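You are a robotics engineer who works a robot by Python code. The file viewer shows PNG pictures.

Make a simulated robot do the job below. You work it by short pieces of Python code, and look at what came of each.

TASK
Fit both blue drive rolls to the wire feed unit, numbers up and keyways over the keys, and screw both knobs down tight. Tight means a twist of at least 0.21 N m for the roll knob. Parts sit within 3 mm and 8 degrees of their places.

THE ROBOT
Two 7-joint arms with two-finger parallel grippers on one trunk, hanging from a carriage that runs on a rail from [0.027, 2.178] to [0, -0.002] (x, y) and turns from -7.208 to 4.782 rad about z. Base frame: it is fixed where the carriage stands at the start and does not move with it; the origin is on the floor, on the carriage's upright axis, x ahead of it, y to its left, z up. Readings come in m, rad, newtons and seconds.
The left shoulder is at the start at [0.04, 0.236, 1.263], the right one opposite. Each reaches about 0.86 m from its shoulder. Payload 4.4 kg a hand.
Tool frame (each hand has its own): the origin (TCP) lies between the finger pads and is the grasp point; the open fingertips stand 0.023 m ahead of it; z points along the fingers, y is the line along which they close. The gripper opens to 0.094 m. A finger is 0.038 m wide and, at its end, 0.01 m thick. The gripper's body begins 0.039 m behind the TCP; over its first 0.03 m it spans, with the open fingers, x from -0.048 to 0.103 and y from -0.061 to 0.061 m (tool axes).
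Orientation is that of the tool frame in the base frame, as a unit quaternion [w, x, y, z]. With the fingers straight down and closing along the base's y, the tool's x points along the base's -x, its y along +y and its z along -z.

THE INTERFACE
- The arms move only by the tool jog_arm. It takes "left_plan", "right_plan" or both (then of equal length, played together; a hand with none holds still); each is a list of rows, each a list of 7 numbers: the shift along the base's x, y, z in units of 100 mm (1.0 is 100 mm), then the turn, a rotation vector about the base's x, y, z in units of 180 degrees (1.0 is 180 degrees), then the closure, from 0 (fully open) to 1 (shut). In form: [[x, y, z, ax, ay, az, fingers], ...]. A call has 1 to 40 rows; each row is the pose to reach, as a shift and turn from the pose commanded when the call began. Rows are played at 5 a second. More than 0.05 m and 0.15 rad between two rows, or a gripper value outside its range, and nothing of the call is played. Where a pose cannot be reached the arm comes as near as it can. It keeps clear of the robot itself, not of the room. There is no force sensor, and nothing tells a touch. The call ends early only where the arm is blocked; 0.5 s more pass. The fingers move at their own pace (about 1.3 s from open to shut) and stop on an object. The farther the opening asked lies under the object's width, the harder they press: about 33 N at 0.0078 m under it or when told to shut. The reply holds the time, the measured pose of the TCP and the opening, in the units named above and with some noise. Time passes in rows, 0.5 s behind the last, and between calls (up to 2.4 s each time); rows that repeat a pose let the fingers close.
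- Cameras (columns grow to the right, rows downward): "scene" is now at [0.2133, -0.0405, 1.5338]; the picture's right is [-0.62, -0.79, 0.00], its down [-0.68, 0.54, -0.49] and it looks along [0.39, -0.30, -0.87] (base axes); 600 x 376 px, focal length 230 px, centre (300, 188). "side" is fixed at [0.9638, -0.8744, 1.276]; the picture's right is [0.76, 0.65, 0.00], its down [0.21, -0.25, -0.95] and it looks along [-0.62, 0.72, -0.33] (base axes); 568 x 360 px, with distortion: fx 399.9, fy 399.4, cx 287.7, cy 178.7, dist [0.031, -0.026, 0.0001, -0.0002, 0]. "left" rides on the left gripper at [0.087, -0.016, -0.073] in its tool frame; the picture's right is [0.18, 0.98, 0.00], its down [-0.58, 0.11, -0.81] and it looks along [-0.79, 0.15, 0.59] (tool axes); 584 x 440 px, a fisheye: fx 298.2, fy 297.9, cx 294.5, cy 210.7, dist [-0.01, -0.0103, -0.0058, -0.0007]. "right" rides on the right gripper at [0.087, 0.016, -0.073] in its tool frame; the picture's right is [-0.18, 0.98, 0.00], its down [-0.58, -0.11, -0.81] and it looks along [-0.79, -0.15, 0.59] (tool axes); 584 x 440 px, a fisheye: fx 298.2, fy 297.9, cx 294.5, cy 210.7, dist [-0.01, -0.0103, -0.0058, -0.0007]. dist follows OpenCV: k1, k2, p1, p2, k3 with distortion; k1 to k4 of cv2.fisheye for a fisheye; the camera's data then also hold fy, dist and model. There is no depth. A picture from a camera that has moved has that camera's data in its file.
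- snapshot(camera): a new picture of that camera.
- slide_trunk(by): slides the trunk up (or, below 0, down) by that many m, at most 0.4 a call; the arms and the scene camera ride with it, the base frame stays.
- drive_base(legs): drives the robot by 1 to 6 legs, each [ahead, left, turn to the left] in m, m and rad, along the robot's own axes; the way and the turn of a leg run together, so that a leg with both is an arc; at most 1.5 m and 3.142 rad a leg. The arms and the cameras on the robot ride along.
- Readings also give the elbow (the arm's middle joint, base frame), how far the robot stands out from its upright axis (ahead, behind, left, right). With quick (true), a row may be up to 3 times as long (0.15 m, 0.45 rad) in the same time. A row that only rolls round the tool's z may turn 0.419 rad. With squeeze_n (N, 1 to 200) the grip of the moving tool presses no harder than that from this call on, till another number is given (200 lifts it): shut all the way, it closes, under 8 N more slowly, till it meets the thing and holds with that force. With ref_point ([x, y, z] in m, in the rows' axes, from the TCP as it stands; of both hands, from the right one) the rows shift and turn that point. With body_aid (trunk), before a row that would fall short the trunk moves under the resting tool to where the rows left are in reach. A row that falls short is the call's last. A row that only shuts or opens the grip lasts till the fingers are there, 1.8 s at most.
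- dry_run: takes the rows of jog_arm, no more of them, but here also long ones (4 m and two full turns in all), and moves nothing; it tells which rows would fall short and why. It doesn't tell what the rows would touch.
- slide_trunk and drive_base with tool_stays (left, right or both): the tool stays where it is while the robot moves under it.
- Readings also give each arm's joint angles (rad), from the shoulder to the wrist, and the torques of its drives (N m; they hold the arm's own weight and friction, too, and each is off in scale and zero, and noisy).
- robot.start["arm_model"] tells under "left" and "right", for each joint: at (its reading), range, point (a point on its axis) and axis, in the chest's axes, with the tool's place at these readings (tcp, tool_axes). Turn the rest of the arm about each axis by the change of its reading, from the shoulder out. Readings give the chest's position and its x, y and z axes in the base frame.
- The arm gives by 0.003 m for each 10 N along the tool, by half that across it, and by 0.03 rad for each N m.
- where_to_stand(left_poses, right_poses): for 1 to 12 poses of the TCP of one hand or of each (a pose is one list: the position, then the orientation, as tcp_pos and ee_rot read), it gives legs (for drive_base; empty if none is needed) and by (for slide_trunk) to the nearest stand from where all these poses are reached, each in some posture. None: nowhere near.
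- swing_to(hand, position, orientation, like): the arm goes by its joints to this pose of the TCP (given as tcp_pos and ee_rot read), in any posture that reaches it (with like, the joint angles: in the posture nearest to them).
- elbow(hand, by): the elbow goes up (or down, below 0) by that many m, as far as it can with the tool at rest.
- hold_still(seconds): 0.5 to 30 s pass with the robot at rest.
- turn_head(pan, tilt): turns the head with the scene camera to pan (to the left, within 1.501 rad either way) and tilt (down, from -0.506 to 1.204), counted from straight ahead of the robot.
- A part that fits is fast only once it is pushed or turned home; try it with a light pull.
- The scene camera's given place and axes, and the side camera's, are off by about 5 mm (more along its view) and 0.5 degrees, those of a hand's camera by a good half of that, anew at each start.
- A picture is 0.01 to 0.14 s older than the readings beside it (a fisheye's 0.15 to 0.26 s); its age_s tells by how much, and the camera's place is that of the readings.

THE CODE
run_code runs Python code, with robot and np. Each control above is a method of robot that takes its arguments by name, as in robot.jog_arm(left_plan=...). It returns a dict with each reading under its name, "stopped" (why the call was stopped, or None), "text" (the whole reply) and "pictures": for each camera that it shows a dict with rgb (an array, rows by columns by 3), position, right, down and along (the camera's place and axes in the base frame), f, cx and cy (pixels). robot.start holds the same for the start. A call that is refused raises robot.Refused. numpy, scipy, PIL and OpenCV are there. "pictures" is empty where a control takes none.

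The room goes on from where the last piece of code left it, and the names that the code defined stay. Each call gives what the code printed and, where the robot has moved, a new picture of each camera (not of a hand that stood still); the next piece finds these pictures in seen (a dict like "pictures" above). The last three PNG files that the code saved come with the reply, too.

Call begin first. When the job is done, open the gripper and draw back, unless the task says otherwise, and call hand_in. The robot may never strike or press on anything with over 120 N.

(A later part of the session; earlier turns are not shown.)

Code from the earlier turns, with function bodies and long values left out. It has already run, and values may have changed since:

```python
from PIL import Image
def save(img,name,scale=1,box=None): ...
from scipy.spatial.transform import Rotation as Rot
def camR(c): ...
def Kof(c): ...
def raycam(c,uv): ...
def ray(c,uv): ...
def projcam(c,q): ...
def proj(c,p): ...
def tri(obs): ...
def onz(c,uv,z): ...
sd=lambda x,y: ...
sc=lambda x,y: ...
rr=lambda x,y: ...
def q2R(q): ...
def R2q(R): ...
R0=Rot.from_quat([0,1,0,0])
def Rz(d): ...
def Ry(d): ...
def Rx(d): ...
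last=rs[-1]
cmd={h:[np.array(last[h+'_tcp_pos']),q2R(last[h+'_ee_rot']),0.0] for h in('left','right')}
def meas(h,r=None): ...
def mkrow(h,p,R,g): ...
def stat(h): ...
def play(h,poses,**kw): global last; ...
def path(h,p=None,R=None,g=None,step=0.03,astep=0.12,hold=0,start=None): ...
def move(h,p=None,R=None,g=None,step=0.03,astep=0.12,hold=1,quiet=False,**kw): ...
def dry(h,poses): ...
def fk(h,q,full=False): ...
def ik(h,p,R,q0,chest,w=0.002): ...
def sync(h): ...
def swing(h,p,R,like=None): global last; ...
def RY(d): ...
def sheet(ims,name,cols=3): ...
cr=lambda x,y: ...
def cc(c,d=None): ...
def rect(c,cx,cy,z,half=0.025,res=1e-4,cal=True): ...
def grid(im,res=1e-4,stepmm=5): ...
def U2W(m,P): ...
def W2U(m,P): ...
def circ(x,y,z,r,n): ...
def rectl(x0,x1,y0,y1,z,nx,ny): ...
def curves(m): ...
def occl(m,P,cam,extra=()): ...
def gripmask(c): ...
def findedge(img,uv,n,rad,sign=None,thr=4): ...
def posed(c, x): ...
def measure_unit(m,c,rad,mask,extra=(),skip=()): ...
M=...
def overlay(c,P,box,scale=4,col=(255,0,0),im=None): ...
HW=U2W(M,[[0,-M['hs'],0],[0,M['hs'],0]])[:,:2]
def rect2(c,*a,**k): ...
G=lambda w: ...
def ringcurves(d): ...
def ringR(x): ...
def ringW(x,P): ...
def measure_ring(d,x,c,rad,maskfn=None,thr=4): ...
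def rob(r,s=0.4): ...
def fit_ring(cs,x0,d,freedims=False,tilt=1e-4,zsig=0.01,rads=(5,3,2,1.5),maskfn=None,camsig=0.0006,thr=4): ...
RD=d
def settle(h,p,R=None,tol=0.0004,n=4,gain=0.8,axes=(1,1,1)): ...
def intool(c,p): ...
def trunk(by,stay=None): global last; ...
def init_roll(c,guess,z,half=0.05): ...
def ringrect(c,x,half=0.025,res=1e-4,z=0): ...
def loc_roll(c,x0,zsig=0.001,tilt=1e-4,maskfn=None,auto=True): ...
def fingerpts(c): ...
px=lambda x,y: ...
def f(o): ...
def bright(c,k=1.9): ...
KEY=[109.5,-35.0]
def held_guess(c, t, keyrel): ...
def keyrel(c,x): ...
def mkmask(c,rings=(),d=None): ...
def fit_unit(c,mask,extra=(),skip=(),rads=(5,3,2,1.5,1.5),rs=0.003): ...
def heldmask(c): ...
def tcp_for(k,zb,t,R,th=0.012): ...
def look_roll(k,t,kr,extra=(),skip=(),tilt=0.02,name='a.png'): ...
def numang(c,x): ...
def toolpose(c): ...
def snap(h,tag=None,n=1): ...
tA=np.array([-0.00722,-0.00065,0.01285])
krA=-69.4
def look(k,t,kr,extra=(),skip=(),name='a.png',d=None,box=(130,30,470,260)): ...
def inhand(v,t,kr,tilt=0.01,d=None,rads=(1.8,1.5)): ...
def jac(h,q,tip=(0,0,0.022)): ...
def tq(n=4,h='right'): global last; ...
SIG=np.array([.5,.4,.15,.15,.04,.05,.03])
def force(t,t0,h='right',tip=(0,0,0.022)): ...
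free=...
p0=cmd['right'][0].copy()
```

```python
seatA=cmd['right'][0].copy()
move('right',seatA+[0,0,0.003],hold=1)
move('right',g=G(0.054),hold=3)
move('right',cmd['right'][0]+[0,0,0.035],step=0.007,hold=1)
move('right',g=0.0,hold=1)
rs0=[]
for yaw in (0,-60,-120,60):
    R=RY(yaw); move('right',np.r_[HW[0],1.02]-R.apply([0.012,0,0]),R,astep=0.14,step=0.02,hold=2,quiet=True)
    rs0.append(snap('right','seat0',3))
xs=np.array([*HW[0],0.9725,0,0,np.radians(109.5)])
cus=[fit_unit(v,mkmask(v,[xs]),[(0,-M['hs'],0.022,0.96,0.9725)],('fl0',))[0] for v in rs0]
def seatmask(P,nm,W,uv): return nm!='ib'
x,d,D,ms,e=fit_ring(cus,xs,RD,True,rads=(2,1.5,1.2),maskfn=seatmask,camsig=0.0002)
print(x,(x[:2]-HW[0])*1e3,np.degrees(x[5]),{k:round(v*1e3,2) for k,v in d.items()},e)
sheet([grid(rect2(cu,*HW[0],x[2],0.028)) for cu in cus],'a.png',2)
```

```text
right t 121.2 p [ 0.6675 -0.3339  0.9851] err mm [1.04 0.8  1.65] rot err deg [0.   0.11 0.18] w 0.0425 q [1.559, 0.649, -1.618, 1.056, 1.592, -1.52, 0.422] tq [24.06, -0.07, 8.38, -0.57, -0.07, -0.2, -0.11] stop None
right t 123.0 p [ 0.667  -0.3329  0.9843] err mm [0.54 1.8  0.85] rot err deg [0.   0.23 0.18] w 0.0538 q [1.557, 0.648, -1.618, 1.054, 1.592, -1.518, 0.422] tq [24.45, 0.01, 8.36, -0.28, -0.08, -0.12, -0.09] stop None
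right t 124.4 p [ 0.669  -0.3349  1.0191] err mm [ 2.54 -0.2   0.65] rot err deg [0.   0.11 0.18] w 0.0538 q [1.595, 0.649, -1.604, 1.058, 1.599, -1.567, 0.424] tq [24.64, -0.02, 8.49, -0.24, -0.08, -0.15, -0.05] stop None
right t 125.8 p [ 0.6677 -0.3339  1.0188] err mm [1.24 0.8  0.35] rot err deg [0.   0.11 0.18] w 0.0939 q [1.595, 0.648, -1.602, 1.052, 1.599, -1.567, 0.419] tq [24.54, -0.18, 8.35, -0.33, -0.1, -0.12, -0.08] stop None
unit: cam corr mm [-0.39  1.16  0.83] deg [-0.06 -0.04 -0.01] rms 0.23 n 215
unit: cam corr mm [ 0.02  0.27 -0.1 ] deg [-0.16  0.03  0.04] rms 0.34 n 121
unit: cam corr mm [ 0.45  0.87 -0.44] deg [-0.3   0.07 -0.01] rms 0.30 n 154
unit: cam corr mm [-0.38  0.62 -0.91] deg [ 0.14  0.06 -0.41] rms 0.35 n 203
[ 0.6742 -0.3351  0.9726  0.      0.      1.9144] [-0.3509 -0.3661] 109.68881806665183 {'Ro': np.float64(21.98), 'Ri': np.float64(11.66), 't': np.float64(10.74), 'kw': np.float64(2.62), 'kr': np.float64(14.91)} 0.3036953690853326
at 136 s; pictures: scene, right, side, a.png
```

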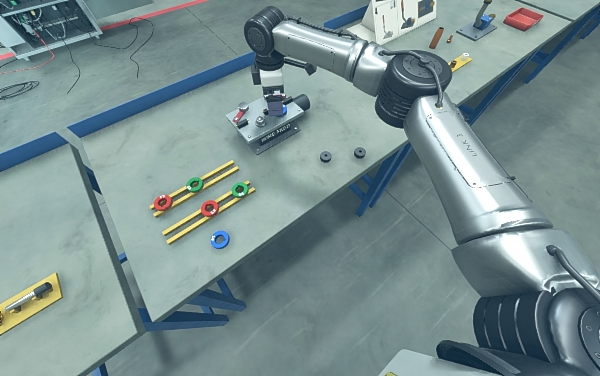

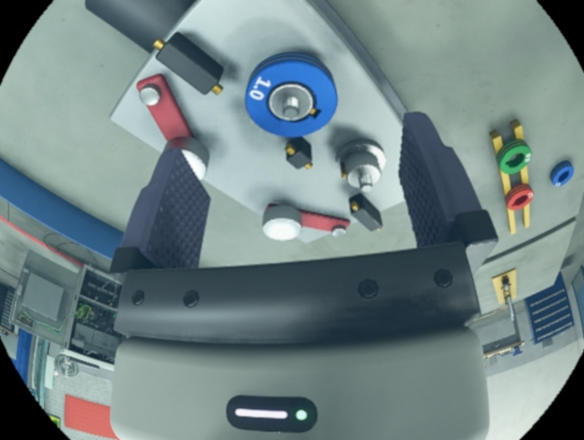

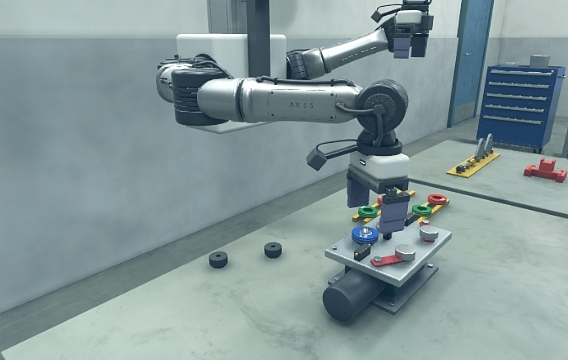

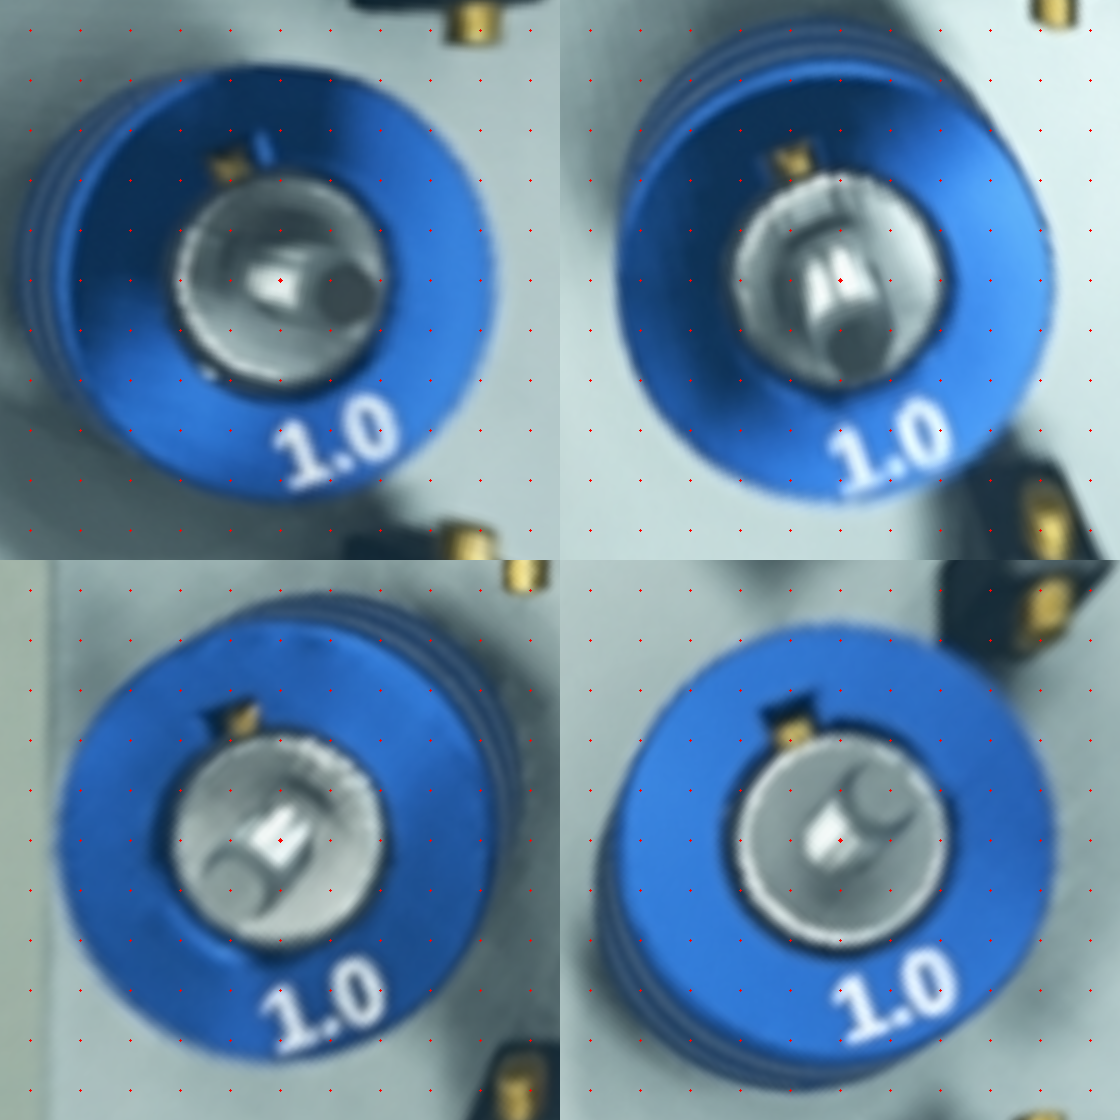

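```python
BIAS=np.array([0.002,0.0,-0.0012])
move('right',[0.64,-0.30,1.07],RY(20),step=0.02,hold=0)
move('left',[0.44,0.33,1.25],R0)
ps=path('right',[0.47,-0.005,1.05],RY(-40)); dry('right',ps)
move('right',[0.47,-0.005,1.05],RY(-40),g=G(0.062),hold=0)
move('right',[0.47,-0.005,0.97],RY(-40),step=0.02,hold=3)
c=snap('right','rollB',3)
xB,m_=loc_roll(cc(c),np.array([0.47,0.0,0.891,0,0,0]))
Image.fromarray(grid(rect(c,*xB[:3],0.1,2e-4),2e-4,10)).save('a.png')
```

```text
right t 138.0 p [ 0.6403 -0.2998  1.0703] err mm [0.3 0.2 0.3] rot err deg [-0.09 -0.13  0.04] w 0.0939 q [1.702, 0.677, -1.604, 1.232, 1.649, -1.649, 0.206] tq [23.75, -1.8, 9.32, -0.81, -0.01, -0.2, -0.11] stop None
left t 139.7 p [0.4409 0.332  1.2508] err mm [0.9 2.  0.8] rot err deg [0.11 0.   0.  ] w 0.0943 q [2.22, 1.028, -1.695, 1.819, 2.012, -1.902, 0.845] tq [13.9, -8.05, 6.18, -1.74, 0.31, -0.16, 0.05] stop None
every row is in reach
right t 142.6 p [ 0.4702 -0.0045  1.0506] err mm [0.2 0.5 0.6] rot err deg [-0.22  0.08  0.23] w 0.0616 q [1.717, 0.326, -1.613, 1.784, 1.709, -1.55, 2.149] tq [21.56, 0.51, 10.18, -0.85, 0.0, -0.06, -0.11] stop None
right t 144.3 p [ 0.4701 -0.0047  0.9687] err mm [ 0.1  0.3 -1.3] rot err deg [-0.15 -0.07  0.12] w 0.0616 q [1.607, 0.323, -1.705, 1.789, 1.578, -1.447, 2.159] tq [21.81, 0.32, 10.04, -0.13, -0.06, -0.1, -0.08] stop None
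roll [0.4708 0.0002 0.8901] tilt [-0.  0.] key(edge) -136.0 key(num) -139.4 rms 0.22 n 164
at 144 s; pictures: scene, right, left, side, a.png
```

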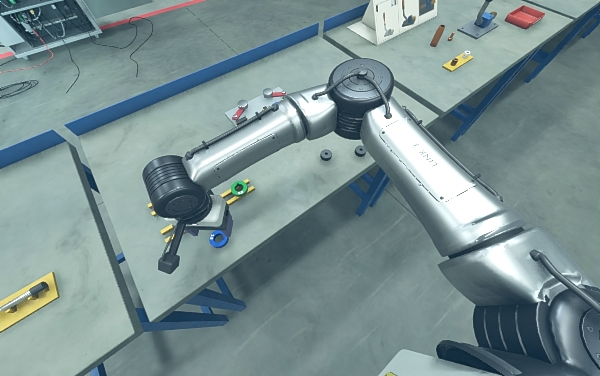

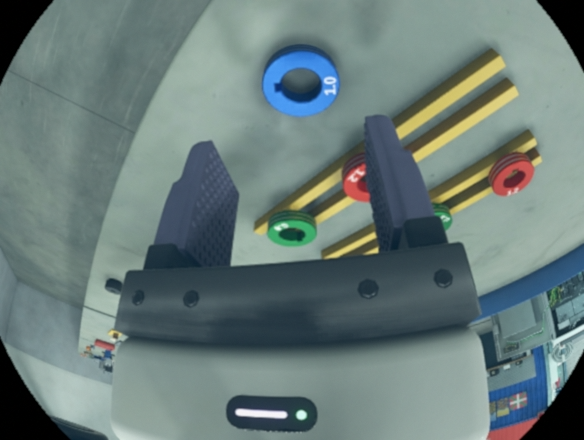

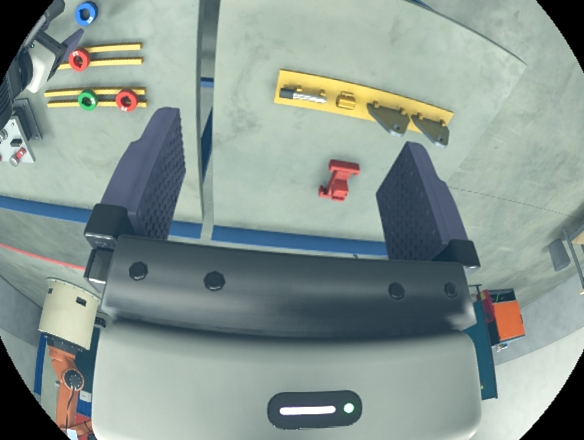

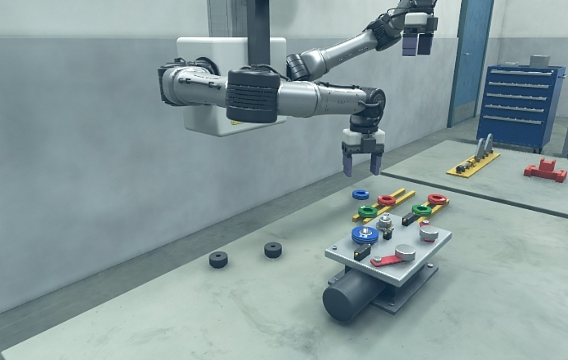

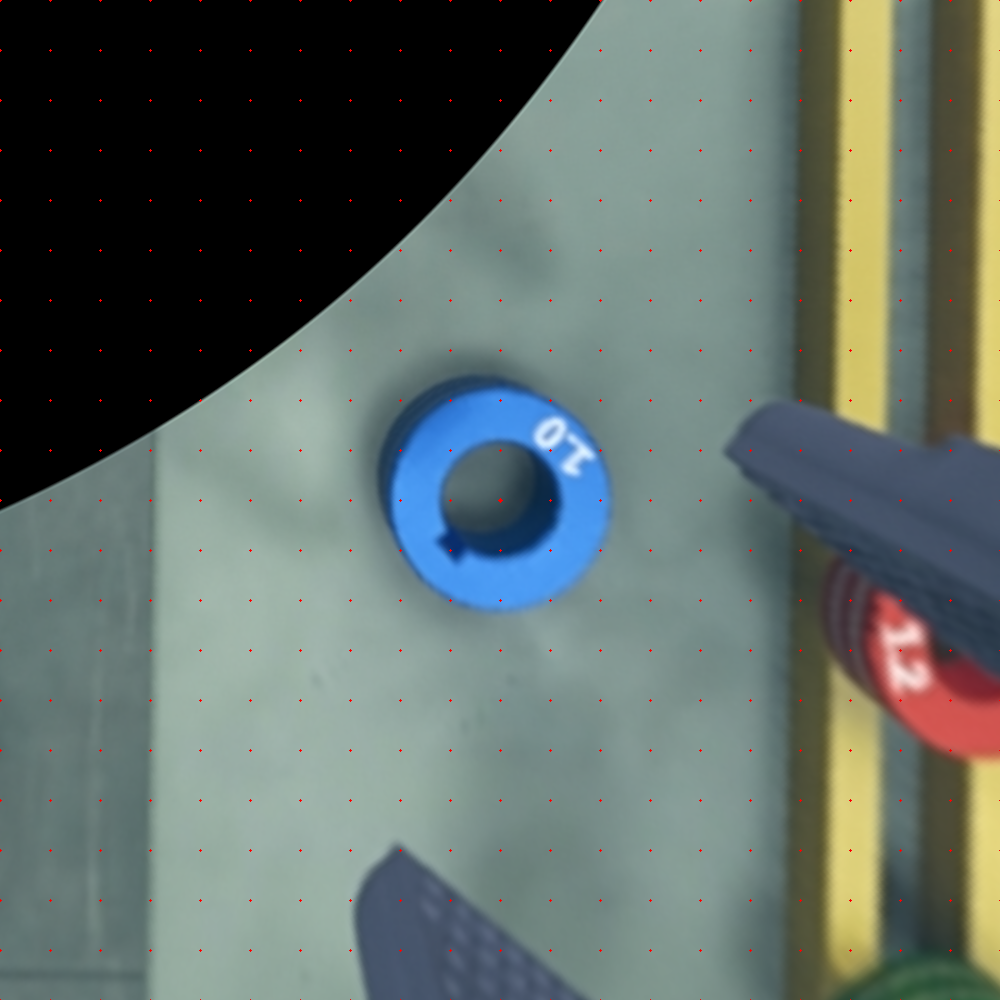

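```python
def loc_roll(c,x0,zsig=0.001,tilt=1e-4,maskfn=None,auto=True):
    x=init_roll(c,x0,x0[2]) if auto else np.array(x0)
    x,_,_,ms,e=fit_ring([c],x,RD,zsig=zsig,tilt=tilt,rads=(4,3,2),maskfn=maskfn)
    for _ in range(2): x[5]+=np.radians(numang(c,x)[0]-2.3)
    an=np.degrees(x[5])
    x,_,_,ms,e=fit_ring([c],x,RD,zsig=zsig,tilt=tilt,rads=(1.5,1.2),maskfn=maskfn)
    print('roll',x[:3],'key(edge) %.1f key(num) %.1f'%(np.degrees(x[5]),an),'rms %.2f n %d'%(e,len(ms[0][0])))
    return x,ms[0]
yawB=-136.5-KEY[1]+90; RgB=RY(yawB); print(yawB)
pB=np.r_[xB[:2],0]-RgB.apply([0.001,0,0])
move('right',pB+[0,0,0.95],RgB,step=0.01,hold=2)
c=snap('right','rollB',3); xB,m_=loc_roll(cc(c),xB); print(intool(c,xB[:3])*1e3)
pB=np.r_[xB[:2],0]-RgB.apply([0.001,0,0])
move('right',pB+[0,0,0.925],RgB,step=0.008,hold=2)
c=snap('right','rollB',3); x,m_=loc_roll(cc(c),xB); t=intool(c,x[:3]); print(t*1e3)
```

```text
-11.5
right t 145.8 p [0.4724 0.0012 0.9487] err mm [ 0.57  1.17 -1.3 ] rot err deg [-0.23  0.02  0.14] w 0.0616 q [1.576, 0.304, -1.726, 1.763, 1.545, -1.421, 1.662] tq [21.82, 0.2, 10.13, 0.17, 0.01, -0.11, -0.04] stop None
roll [0.471  0.0008 0.8893] key(edge) -135.0 key(num) -138.6 rms 0.17 n 157
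[ 2.5172  0.1991 58.9694]
right t 147.1 p [0.4734 0.0021 0.9245] err mm [ 1.38  1.5  -0.5 ] rot err deg [-0.23  0.02  0.02] w 0.0616 q [1.538, 0.297, -1.747, 1.747, 1.506, -1.396, 1.662] tq [21.95, 0.08, 9.99, 0.53, -0.05, -0.08, -0.06] stop None
roll [0.4712 0.0006 0.8919] key(edge) -134.2 key(num) -138.9 rms 0.20 n 142
[ 2.3123 -0.8348 34.1124]
at 147 s; pictures: scene, right, side
```

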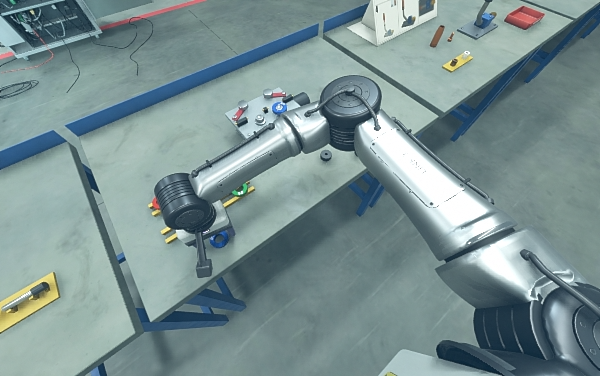

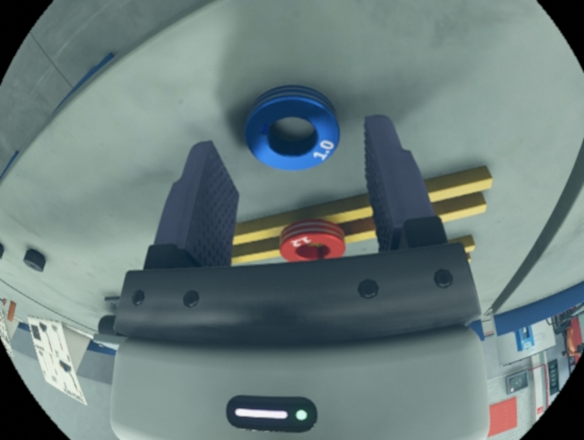

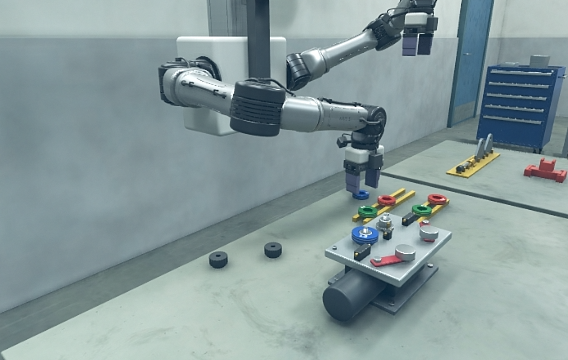

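```python
move('right',cmd['right'][0]+RgB.apply([t[0]-0.0005,t[1]+0.0006,0])+[0,0,-(t[2]-0.0137)],step=0.005,hold=2)
c=snap('right','rollB',3); x,m_=loc_roll(cc(c),xB); t=intool(c,x[:3]); print(t*1e3)
im1=grid(np.clip(ringrect(cc(c),x)[0]*1.6,0,255).astype(np.uint8))
if abs(t[1])<0.003 and abs(t[0])<0.004 and 0.0115<t[2]<0.0145:
    move('right',g=G(0.049),hold=2)
    move('right',g=1.0,hold=5,squeeze_n=30)
    hb=[snap('right','heldB',3)]
    move('right',cmd['right'][0]+[0,0,0.02],step=0.005,hold=0)
    move('right',cmd['right'][0]+[0,0,0.05],step=0.02,hold=2)
    hb.append(snap('right','heldB',3))
    ims=[im1]
    for v in hb:
        x_,ti,n,ke,kn,_,e=inhand(v,t,keyrel(c,x),rads=(4,3,2,1.5)); print(ti*1e3,np.degrees(n[:2]),ke,kn,e)
        ims.append(grid(np.clip(ringrect(cc(v),x_)[0]*1.6,0,255).astype(np.uint8)))
    sheet(ims,'a.png')
```

```text
right t 148.8 p [0.4723 0.0019 0.9045] err mm [ 2.1   1.17 -0.09] rot err deg [-0.01 -0.11 -0.09] w 0.0616 q [1.503, 0.291, -1.766, 1.74, 1.468, -1.372, 1.667] tq [21.89, -0.81, 9.93, 0.29, -0.05, -0.13, -0.07] stop None
roll [0.4705 0.0003 0.8908] key(edge) -137.5 key(num) -138.7 rms 0.20 n 124
[-0.7959  0.0821 12.0902]
right t 149.9 p [0.4723 0.002  0.9045] err mm [ 2.1   1.27 -0.09] rot err deg [-0.01 -0.11 -0.09] w 0.0485 q [1.503, 0.291, -1.766, 1.74, 1.468, -1.372, 1.667] tq [21.37, -0.33, 9.76, 0.5, -0.07, -0.08, -0.08] stop None
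right t 151.9 p [0.4723 0.002  0.9045] err mm [ 2.1   1.27 -0.09] rot err deg [-0.01 -0.11 -0.09] w 0.0431 q [1.503, 0.291, -1.766, 1.74, 1.468, -1.372, 1.667] tq [21.38, -0.36, 9.8, 0.51, -0.08, -0.06, -0.09] stop None
right t 153.2 p [0.4695 0.0009 0.9239] err mm [-0.7   0.17 -0.69] rot err deg [-0.01 -0.11 -0.09] w 0.0431 q [1.529, 0.3, -1.742, 1.756, 1.496, -1.4, 1.669] tq [21.88, 0.02, 10.15, 0.38, 0.0, -0.17, -0.1] stop None
right t 154.3 p [0.4725 0.0019 0.9737] err mm [ 2.3   1.17 -0.89] rot err deg [-0.01 -0.11 -0.09] w 0.0431 q [1.593, 0.305, -1.696, 1.768, 1.569, -1.452, 1.663] tq [22.17, -0.55, 10.29, -0.35, -0.14, -0.04, -0.04] stop None
[-0.0817 -0.6082 12.1931] [0.2259 0.0746] 53.26446959227866 52.359295041199324 0.2312750737329434
[-0.3943 -0.8111 12.4516] [0.2294 0.0953] 54.0342725813054 52.82347862625044 0.2906703871896188
at 154 s; pictures: scene, right, side, a.png
```

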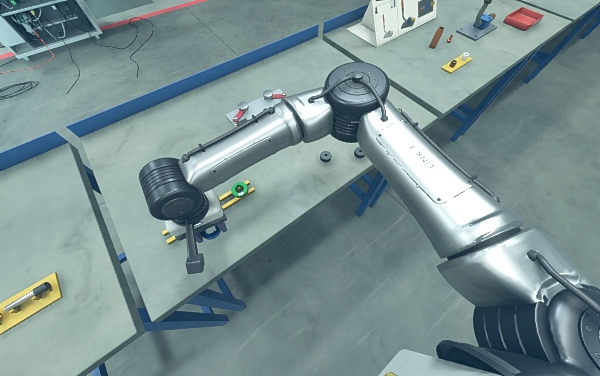

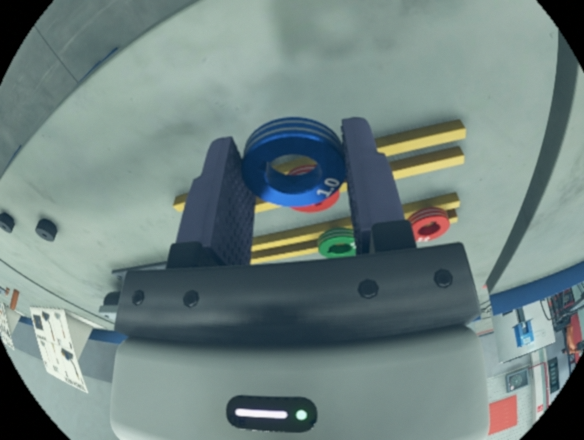

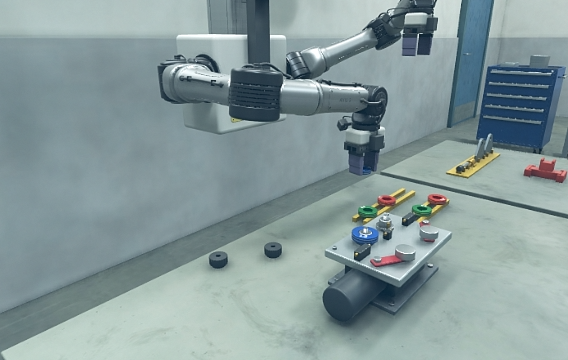

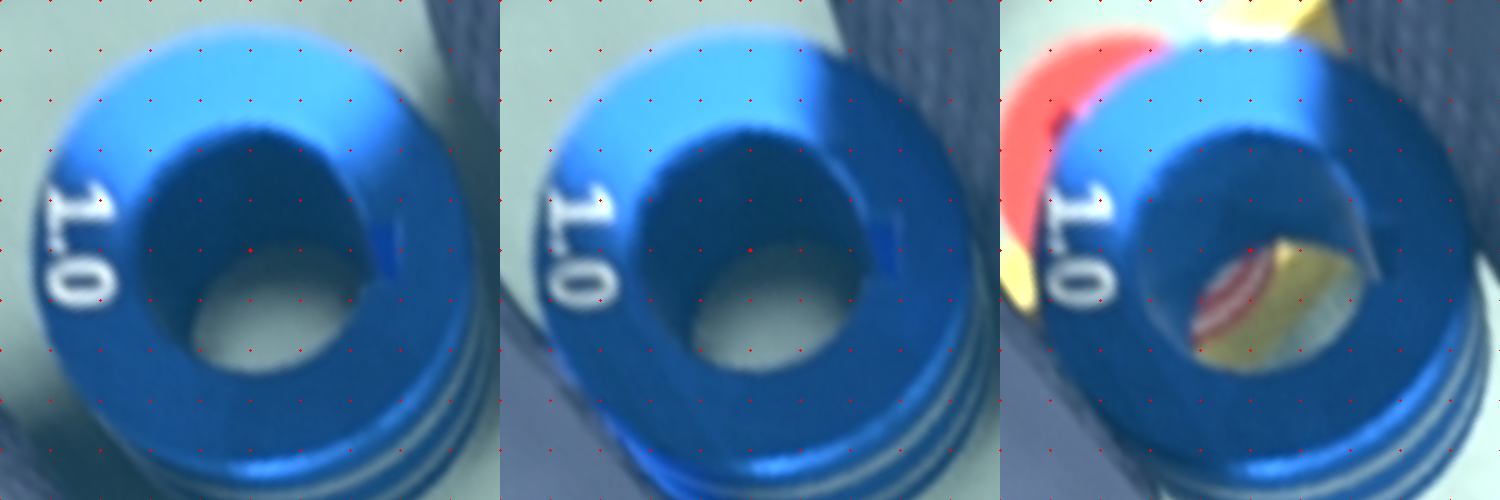

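```python
tBe=np.array([-0.0002,-0.0007,0.0123]); tB=tBe+[0.0017,0.0002,-0.0013]; krB=53.4
RI=RY((KEY[1]-krB)%360-180); print((KEY[1]-krB)%360-180)
move('right',[0.50,-0.03,1.06],step=0.025,hold=0)
move('right',[0.64,-0.24,1.06],RI,step=0.025,astep=0.14,hold=0)
move('right',tcp_for(1,1.012,tB,RI)-[0.002,0.0005,0],step=0.012,hold=1)
move('right',tcp_for(1,0.992,tB,RI)-[0.002,0.0005,0],step=0.006,hold=2)
EX0=[(0,-M['hs'],0.022,0.96,0.9725)]
def look(k,t,kr,extra=(),skip=(),name='a.png',d=None,box=(130,30,470,260),te=None,others=()):
    d=d or RD
    c=snap('right','ins',3); te=t if te is None else te; xg=held_guess(c,te,kr)
    cu,W=fit_unit(c,mkmask(c,[xg,*others],d),extra,skip)
    x,ti,n,ke,kn,m_,e=inhand(c,te,kr,d=None if d is RD else d)
    Rd=camR(cu)@camR(cc(c)).T; Rt=Rot.from_matrix(Rd)*c['tR']; tp=cu['position']+Rd@(c['tp']-cc(c)['position'])
    bot=tp+Rt.apply(np.array(t)+[0,0,d['t']]); xa=Rt.apply([1,0,0]); ka=np.degrees(np.arctan2(xa[1],xa[0]))+kr
    print('  in hand now',(ti*1e3).round(2),'tilt',np.degrees(n[:2]).round(1),'key edge/num %.1f %.1f rms %.2f'%(ke,kn,e))
    print('  bottom-hub mm',((bot[:2]-HW[k])*1e3).round(2),'zb %.4f'%bot[2],'tool tilt',np.degrees(Rt.apply([0,0,-1])[:2]).round(2),'key err %.1f'%((ka-KEY[k]+180)%360-180),'true-cmd',((tp-cmd['right'][0])*1e3).round(2))
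    im=overlay(cu,W,box,4)
    Image.fromarray(overlay(cc(c),ringW(x,ringcurves(d)[0])[m_[0]],box,4,(255,255,0),im)).save(name)
    return c,bot,ka
LB=lambda **k:look(1,tB,krB,EX0,('fl0',),te=tBe,box=(110,0,450,260),**k)
c,bot,ka=LB()
```

```text
91.60000000000002
right t 155.7 p [ 0.5014 -0.031   1.0622] err mm [ 1.4 -1.   2.2] rot err deg [-0.01 -0.11 -0.09] w 0.0431 q [1.705, 0.375, -1.593, 1.716, 1.698, -1.58, 1.541] tq [21.87, -0.36, 10.09, -0.89, -0.17, -0.01, -0.02] stop None
right t 158.7 p [ 0.6406 -0.2387  1.0595] err mm [ 0.6  1.3 -0.5] rot err deg [-0.08 -0.08  0.02] w 0.0431 q [1.676, 0.59, -1.592, 1.258, 1.639, -1.632, -0.93] tq [22.54, -1.15, 9.69, -0.47, -0.21, -0.13, -0.03] stop None
right t 160.1 p [ 0.673  -0.2645  1.0356] err mm [0.27 1.11 0.6 ] rot err deg [-0.16 -0.    0.02] w 0.0431 q [1.63, 0.543, -1.595, 1.066, 1.609, -1.6, -1.077] tq [25.55, -0.33, 8.69, -0.43, -0.17, -0.05, -0.06] stop None
right t 161.4 p [ 0.674  -0.2655  1.0145] err mm [ 1.27  0.11 -0.5 ] rot err deg [-0.16 -0.    0.02] w 0.0431 q [1.599, 0.543, -1.595, 1.063, 1.593, -1.573, -1.079] tq [26.06, 0.14, 8.68, -0.02, -0.15, -0.09, -0.06] stop None
unit: cam corr mm [ 0.34 -0.08  0.65] deg [ 0.11  0.08 -0.04] rms 0.31 n 125
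  in hand now [-0.22 -0.68 12.16] tilt [ 0.3 -0. ] key edge/num 55.8 51.8 rms 0.30
  bottom-hub mm [ 0.44 -0.81] zb 0.9914 tool tilt [0.   0.02] key err -0.0 true-cmd [ 2.44 -0.3  -0.72]
at 161 s; pictures: scene, right, side, a.png
```

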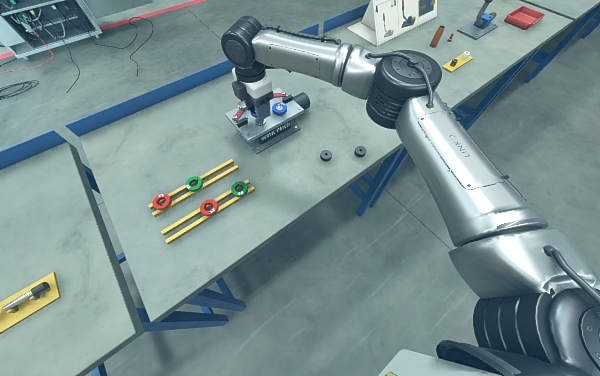

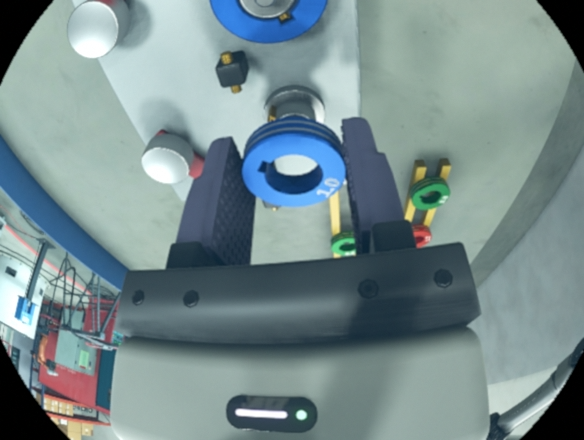

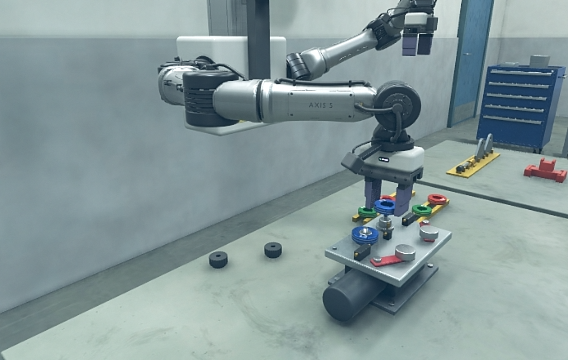

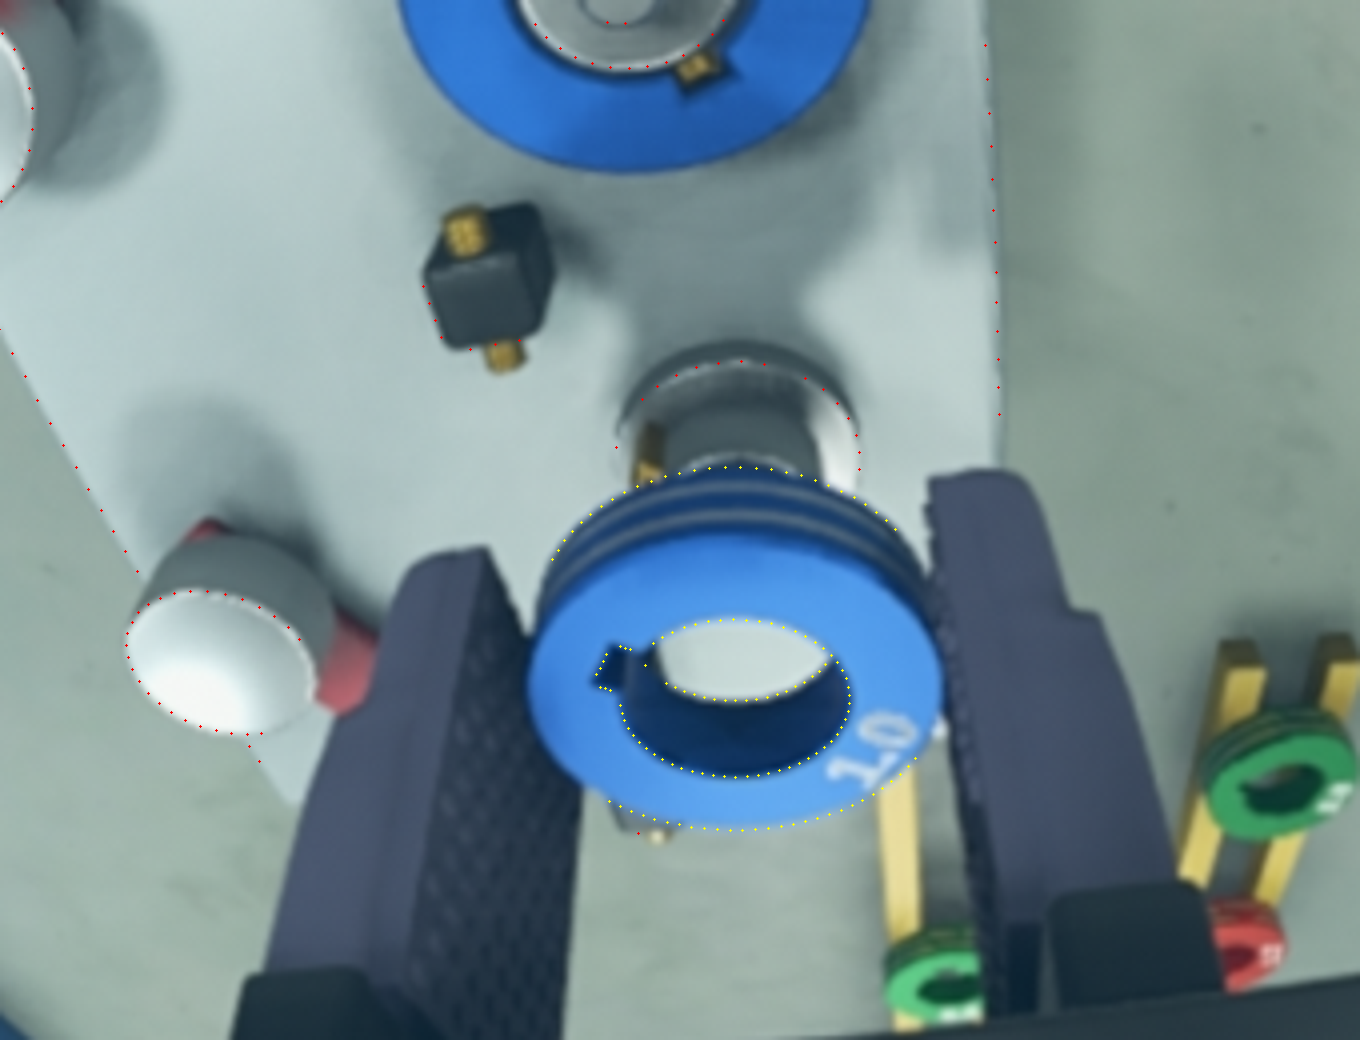

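```python
move('right',cmd['right'][0]+np.r_[(HW[1]-bot[:2])*0.8,0.9755-bot[2]],step=0.004,hold=2)
c,bot,ka=LB()
move('right',cmd['right'][0]+np.r_[(HW[1]-bot[:2])*0.6,0.9745-bot[2]],step=0.004,hold=1,quiet=True)
free=tq(5); print(free)
for i in range(9):
    move('right',cmd['right'][0]+[0,0,-0.002],step=0.001,hold=1,quiet=True)
    F=force(tq(3),free); print(i,'cmd',cmd['right'][0],'F',F.round(2))
    c,bot,ka=LB()
    if F[2]>3: break
    move('right',cmd['right'][0]+np.r_[np.clip(F[:2]*0.0003,-0.0007,0.0007),0],hold=0,quiet=True)
```

```text
right t 162.7 p [ 0.6738 -0.2643  0.9993] err mm [1.42 0.67 0.22] rot err deg [-0.16 -0.    0.02] w 0.0431 q [1.574, 0.546, -1.595, 1.072, 1.581, -1.552, -1.073] tq [25.21, 0.29, 8.75, 0.0, -0.2, -0.01, -0.04] stop None
unit: cam corr mm [-0.31 -0.31  0.74] deg [0.07 0.04 0.05] rms 0.31 n 132
  in hand now [ 0.06 -0.62 11.83] tilt [-0.  0.] key edge/num 55.4 51.6 rms 0.29
  bottom-hub mm [-0.75  0.11] zb 0.9759 tool tilt [0.03 0.04] key err -0.1 true-cmd [ 1.61 -0.02 -0.35]
[25.912 -0.204  8.792 -0.228 -0.12  -0.112 -0.074]
0 cmd [ 0.6728 -0.265   0.9957] F [ 0.62 -1.17  1.4  -0.  ]
unit: cam corr mm [ 0.26 -0.4  -0.24] deg [ 0.05  0.09 -0.05] rms 0.31 n 133
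  in hand now [-0.08 -0.65 12.  ] tilt [ 0.1 -0. ] key edge/num 55.6 51.5 rms 0.31
  bottom-hub mm [-0.86 -0.27] zb 0.9724 tool tilt [-0.07  0.09] key err -0.1 true-cmd [ 1.01 -0.31 -0.43]
1 cmd [ 0.673  -0.2654  0.9937] F [ 1.72 -1.46  3.14  0.  ]
unit: cam corr mm [-0.83 -0.33  0.61] deg [ 0.1   0.07 -0.04] rms 0.31 n 131
  in hand now [ 0.04 -0.63 11.98] tilt [ 0.1 -0.2] key edge/num 56.2 51.5 rms 0.33
  bottom-hub mm [-0.43 -0.6 ] zb 0.9716 tool tilt [-0.21  0.1 ] key err -0.1 true-cmd [ 1.2  -0.29  0.76]
at 171 s; pictures: scene, right, side, a.png
```

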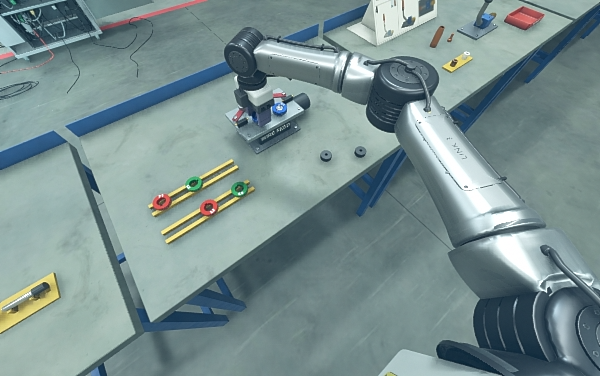

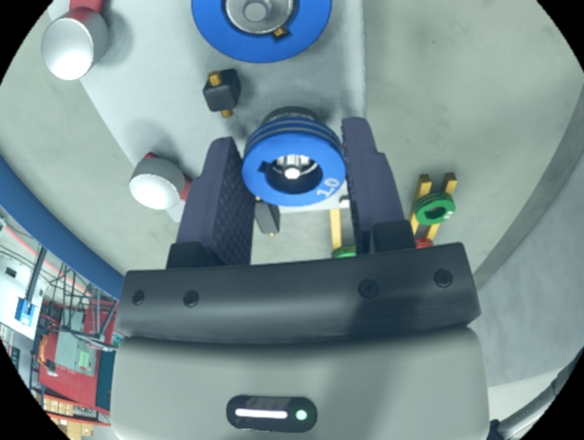

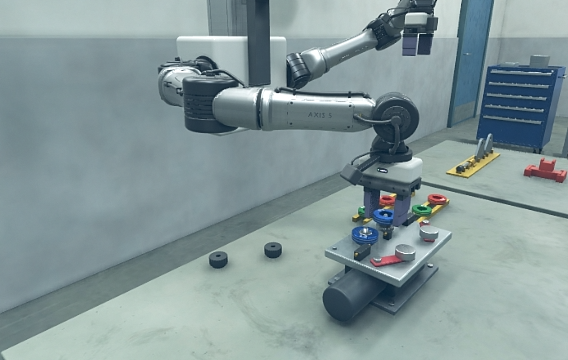

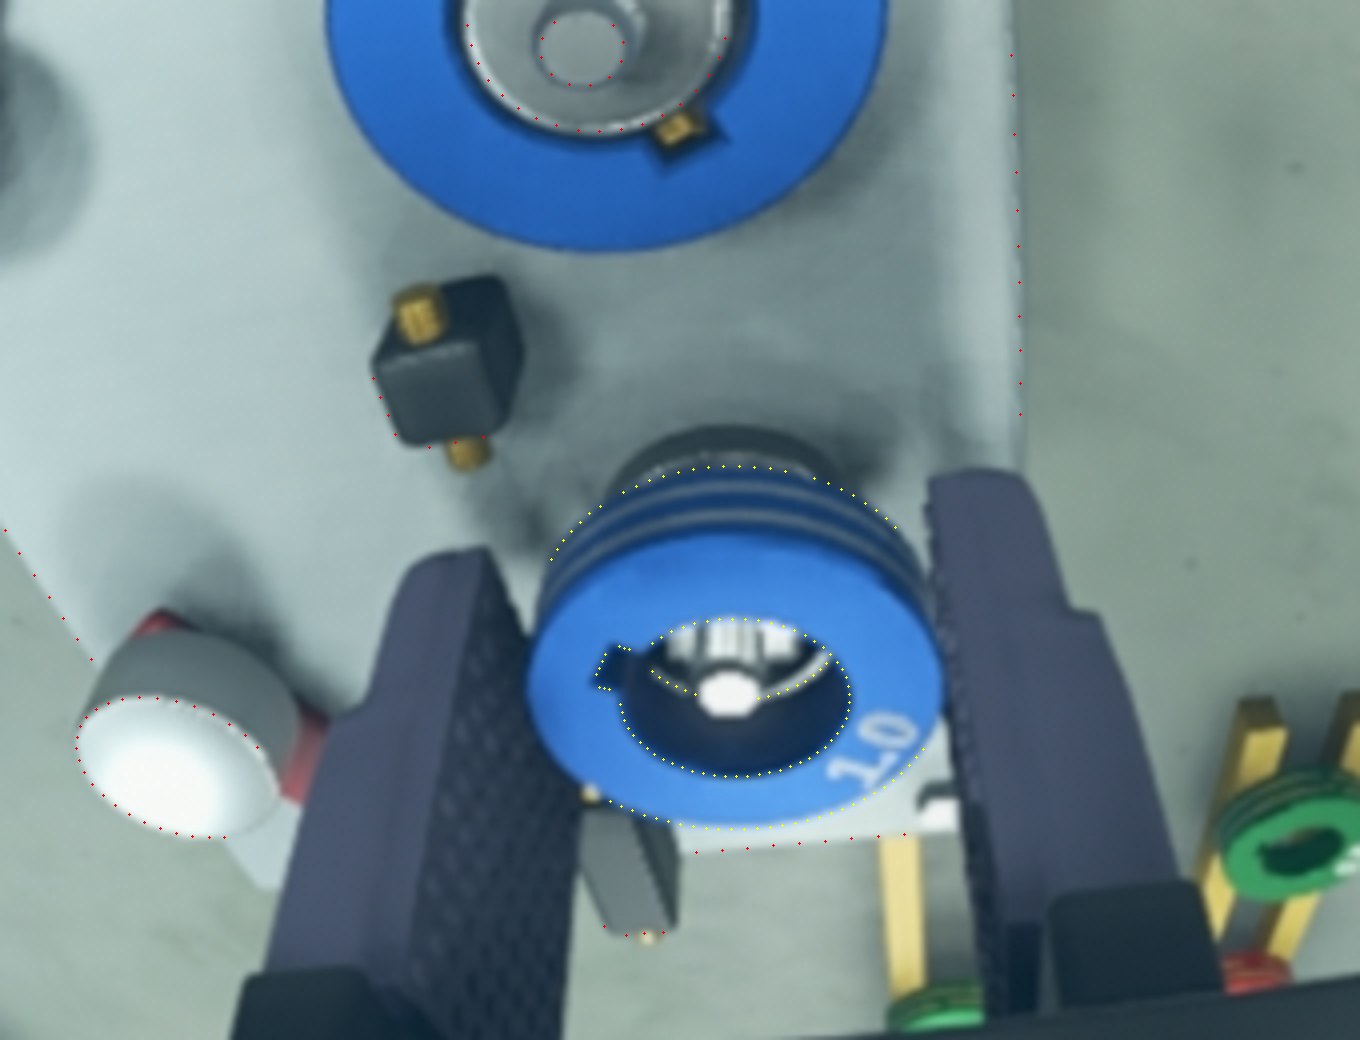

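```python
for i in range(12):
    dz=-0.002 if F[2]<1.8 else 0
    move('right',cmd['right'][0]+np.r_[np.clip(F[:2]*0.0005,-0.0008,0.0008),0],hold=0,quiet=True)
    if dz: move('right',cmd['right'][0]+[0,0,dz],step=0.001,hold=1,quiet=True)
    F=force(tq(3),free); print(i,'cmd',cmd['right'][0],'F',F.round(2))
    c,bot,ka=LB()
    if F[2]>3 and bot[2]<0.9625: break
```

```text
0 cmd [ 0.6738 -0.2661  0.9937] F [ 0.81 -0.43 -0.47 -0.  ]
unit: cam corr mm [-0.1  -0.63  0.26] deg [ 0.1   0.06 -0.05] rms 0.31 n 134
  in hand now [ 0.33 -0.56 11.84] tilt [-0.  0.] key edge/num 56.5 51.0 rms 0.31
  bottom-hub mm [-0.31 -0.69] zb 0.9702 tool tilt [-0.07  0.03] key err -0.1 true-cmd [ 0.57  0.32 -0.63]
1 cmd [ 0.6742 -0.2663  0.9917] F [-0.33  1.2  -0.01 -0.  ]
unit: cam corr mm [-0.58  1.11 -0.49] deg [ 0.11  0.07 -0.06] rms 0.31 n 134
  in hand now [ 0.23 -0.58 11.82] tilt [-0.1  0.1] key edge/num 55.9 51.2 rms 0.34
  bottom-hub mm [ 0.37 -1.45] zb 0.9679 tool tilt [-0.   -0.03] key err -0.0 true-cmd [ 0.87 -0.24 -0.99]
2 cmd [ 0.6741 -0.2657  0.9897] F [ 0.11 -0.42  0.15 -0.01]
unit: cam corr mm [ 0.4  -1.36 -0.6 ] deg [ 0.12  0.   -0.03] rms 0.30 n 133
  in hand now [ 0.15 -0.6  11.89] tilt [-0.  0.] key edge/num 56.0 51.4 rms 0.35
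  bottom-hub mm [-0.09 -0.54] zb 0.9674 tool tilt [-0.08  0.04] key err -0.1 true-cmd [0.55 0.09 0.51]
3 cmd [ 0.6741 -0.2659  0.9877] F [ 0.   -0.29 -0.06 -0.01]
unit: cam corr mm [ 0.53 -0.32 -1.03] deg [ 0.15  0.04 -0.08] rms 0.30 n 130
  in hand now [ 0.22 -0.55 11.83] tilt [-0.3  0. ] key edge/num 55.9 51.1 rms 0.33
  bottom-hub mm [-0.06 -0.56] zb 0.9642 tool tilt [-0.07  0.02] key err -0.1 true-cmd [ 0.53  0.28 -0.68]
4 cmd [ 0.6741 -0.2661  0.9857] F [ 0.01 -0.16  0.07 -0.01]
unit: cam corr mm [-0.99 -0.04 -0.9 ] deg [ 0.07  0.02 -0.03] rms 0.32 n 132
  in hand now [-0.12 -0.63 12.09] tilt [-0.3  0.1] key edge/num 55.7 51.4 rms 0.33
  bottom-hub mm [-0.14 -0.63] zb 0.9625 tool tilt [-0.    0.05] key err -0.1 true-cmd [ 0.47  0.36 -0.33]
5 cmd [ 0.6741 -0.2662  0.9837] F [-0.74  0.18  3.93 -0.  ]
unit: cam corr mm [ 0.74 -0.94 -2.15] deg [-0.02  0.08 -0.08] rms 0.35 n 131
  in hand now [-0.13 -0.65 12.08] tilt [-0.4  0.1] key edge/num 55.2 51.2 rms 0.31
  bottom-hub mm [ 0.38 -1.13] zb 0.9617 tool tilt [ 0.05 -0.01] key err -0.0 true-cmd [ 1.01 -0.08  0.89]
at 187 s; pictures: scene, right, side, a.png
```

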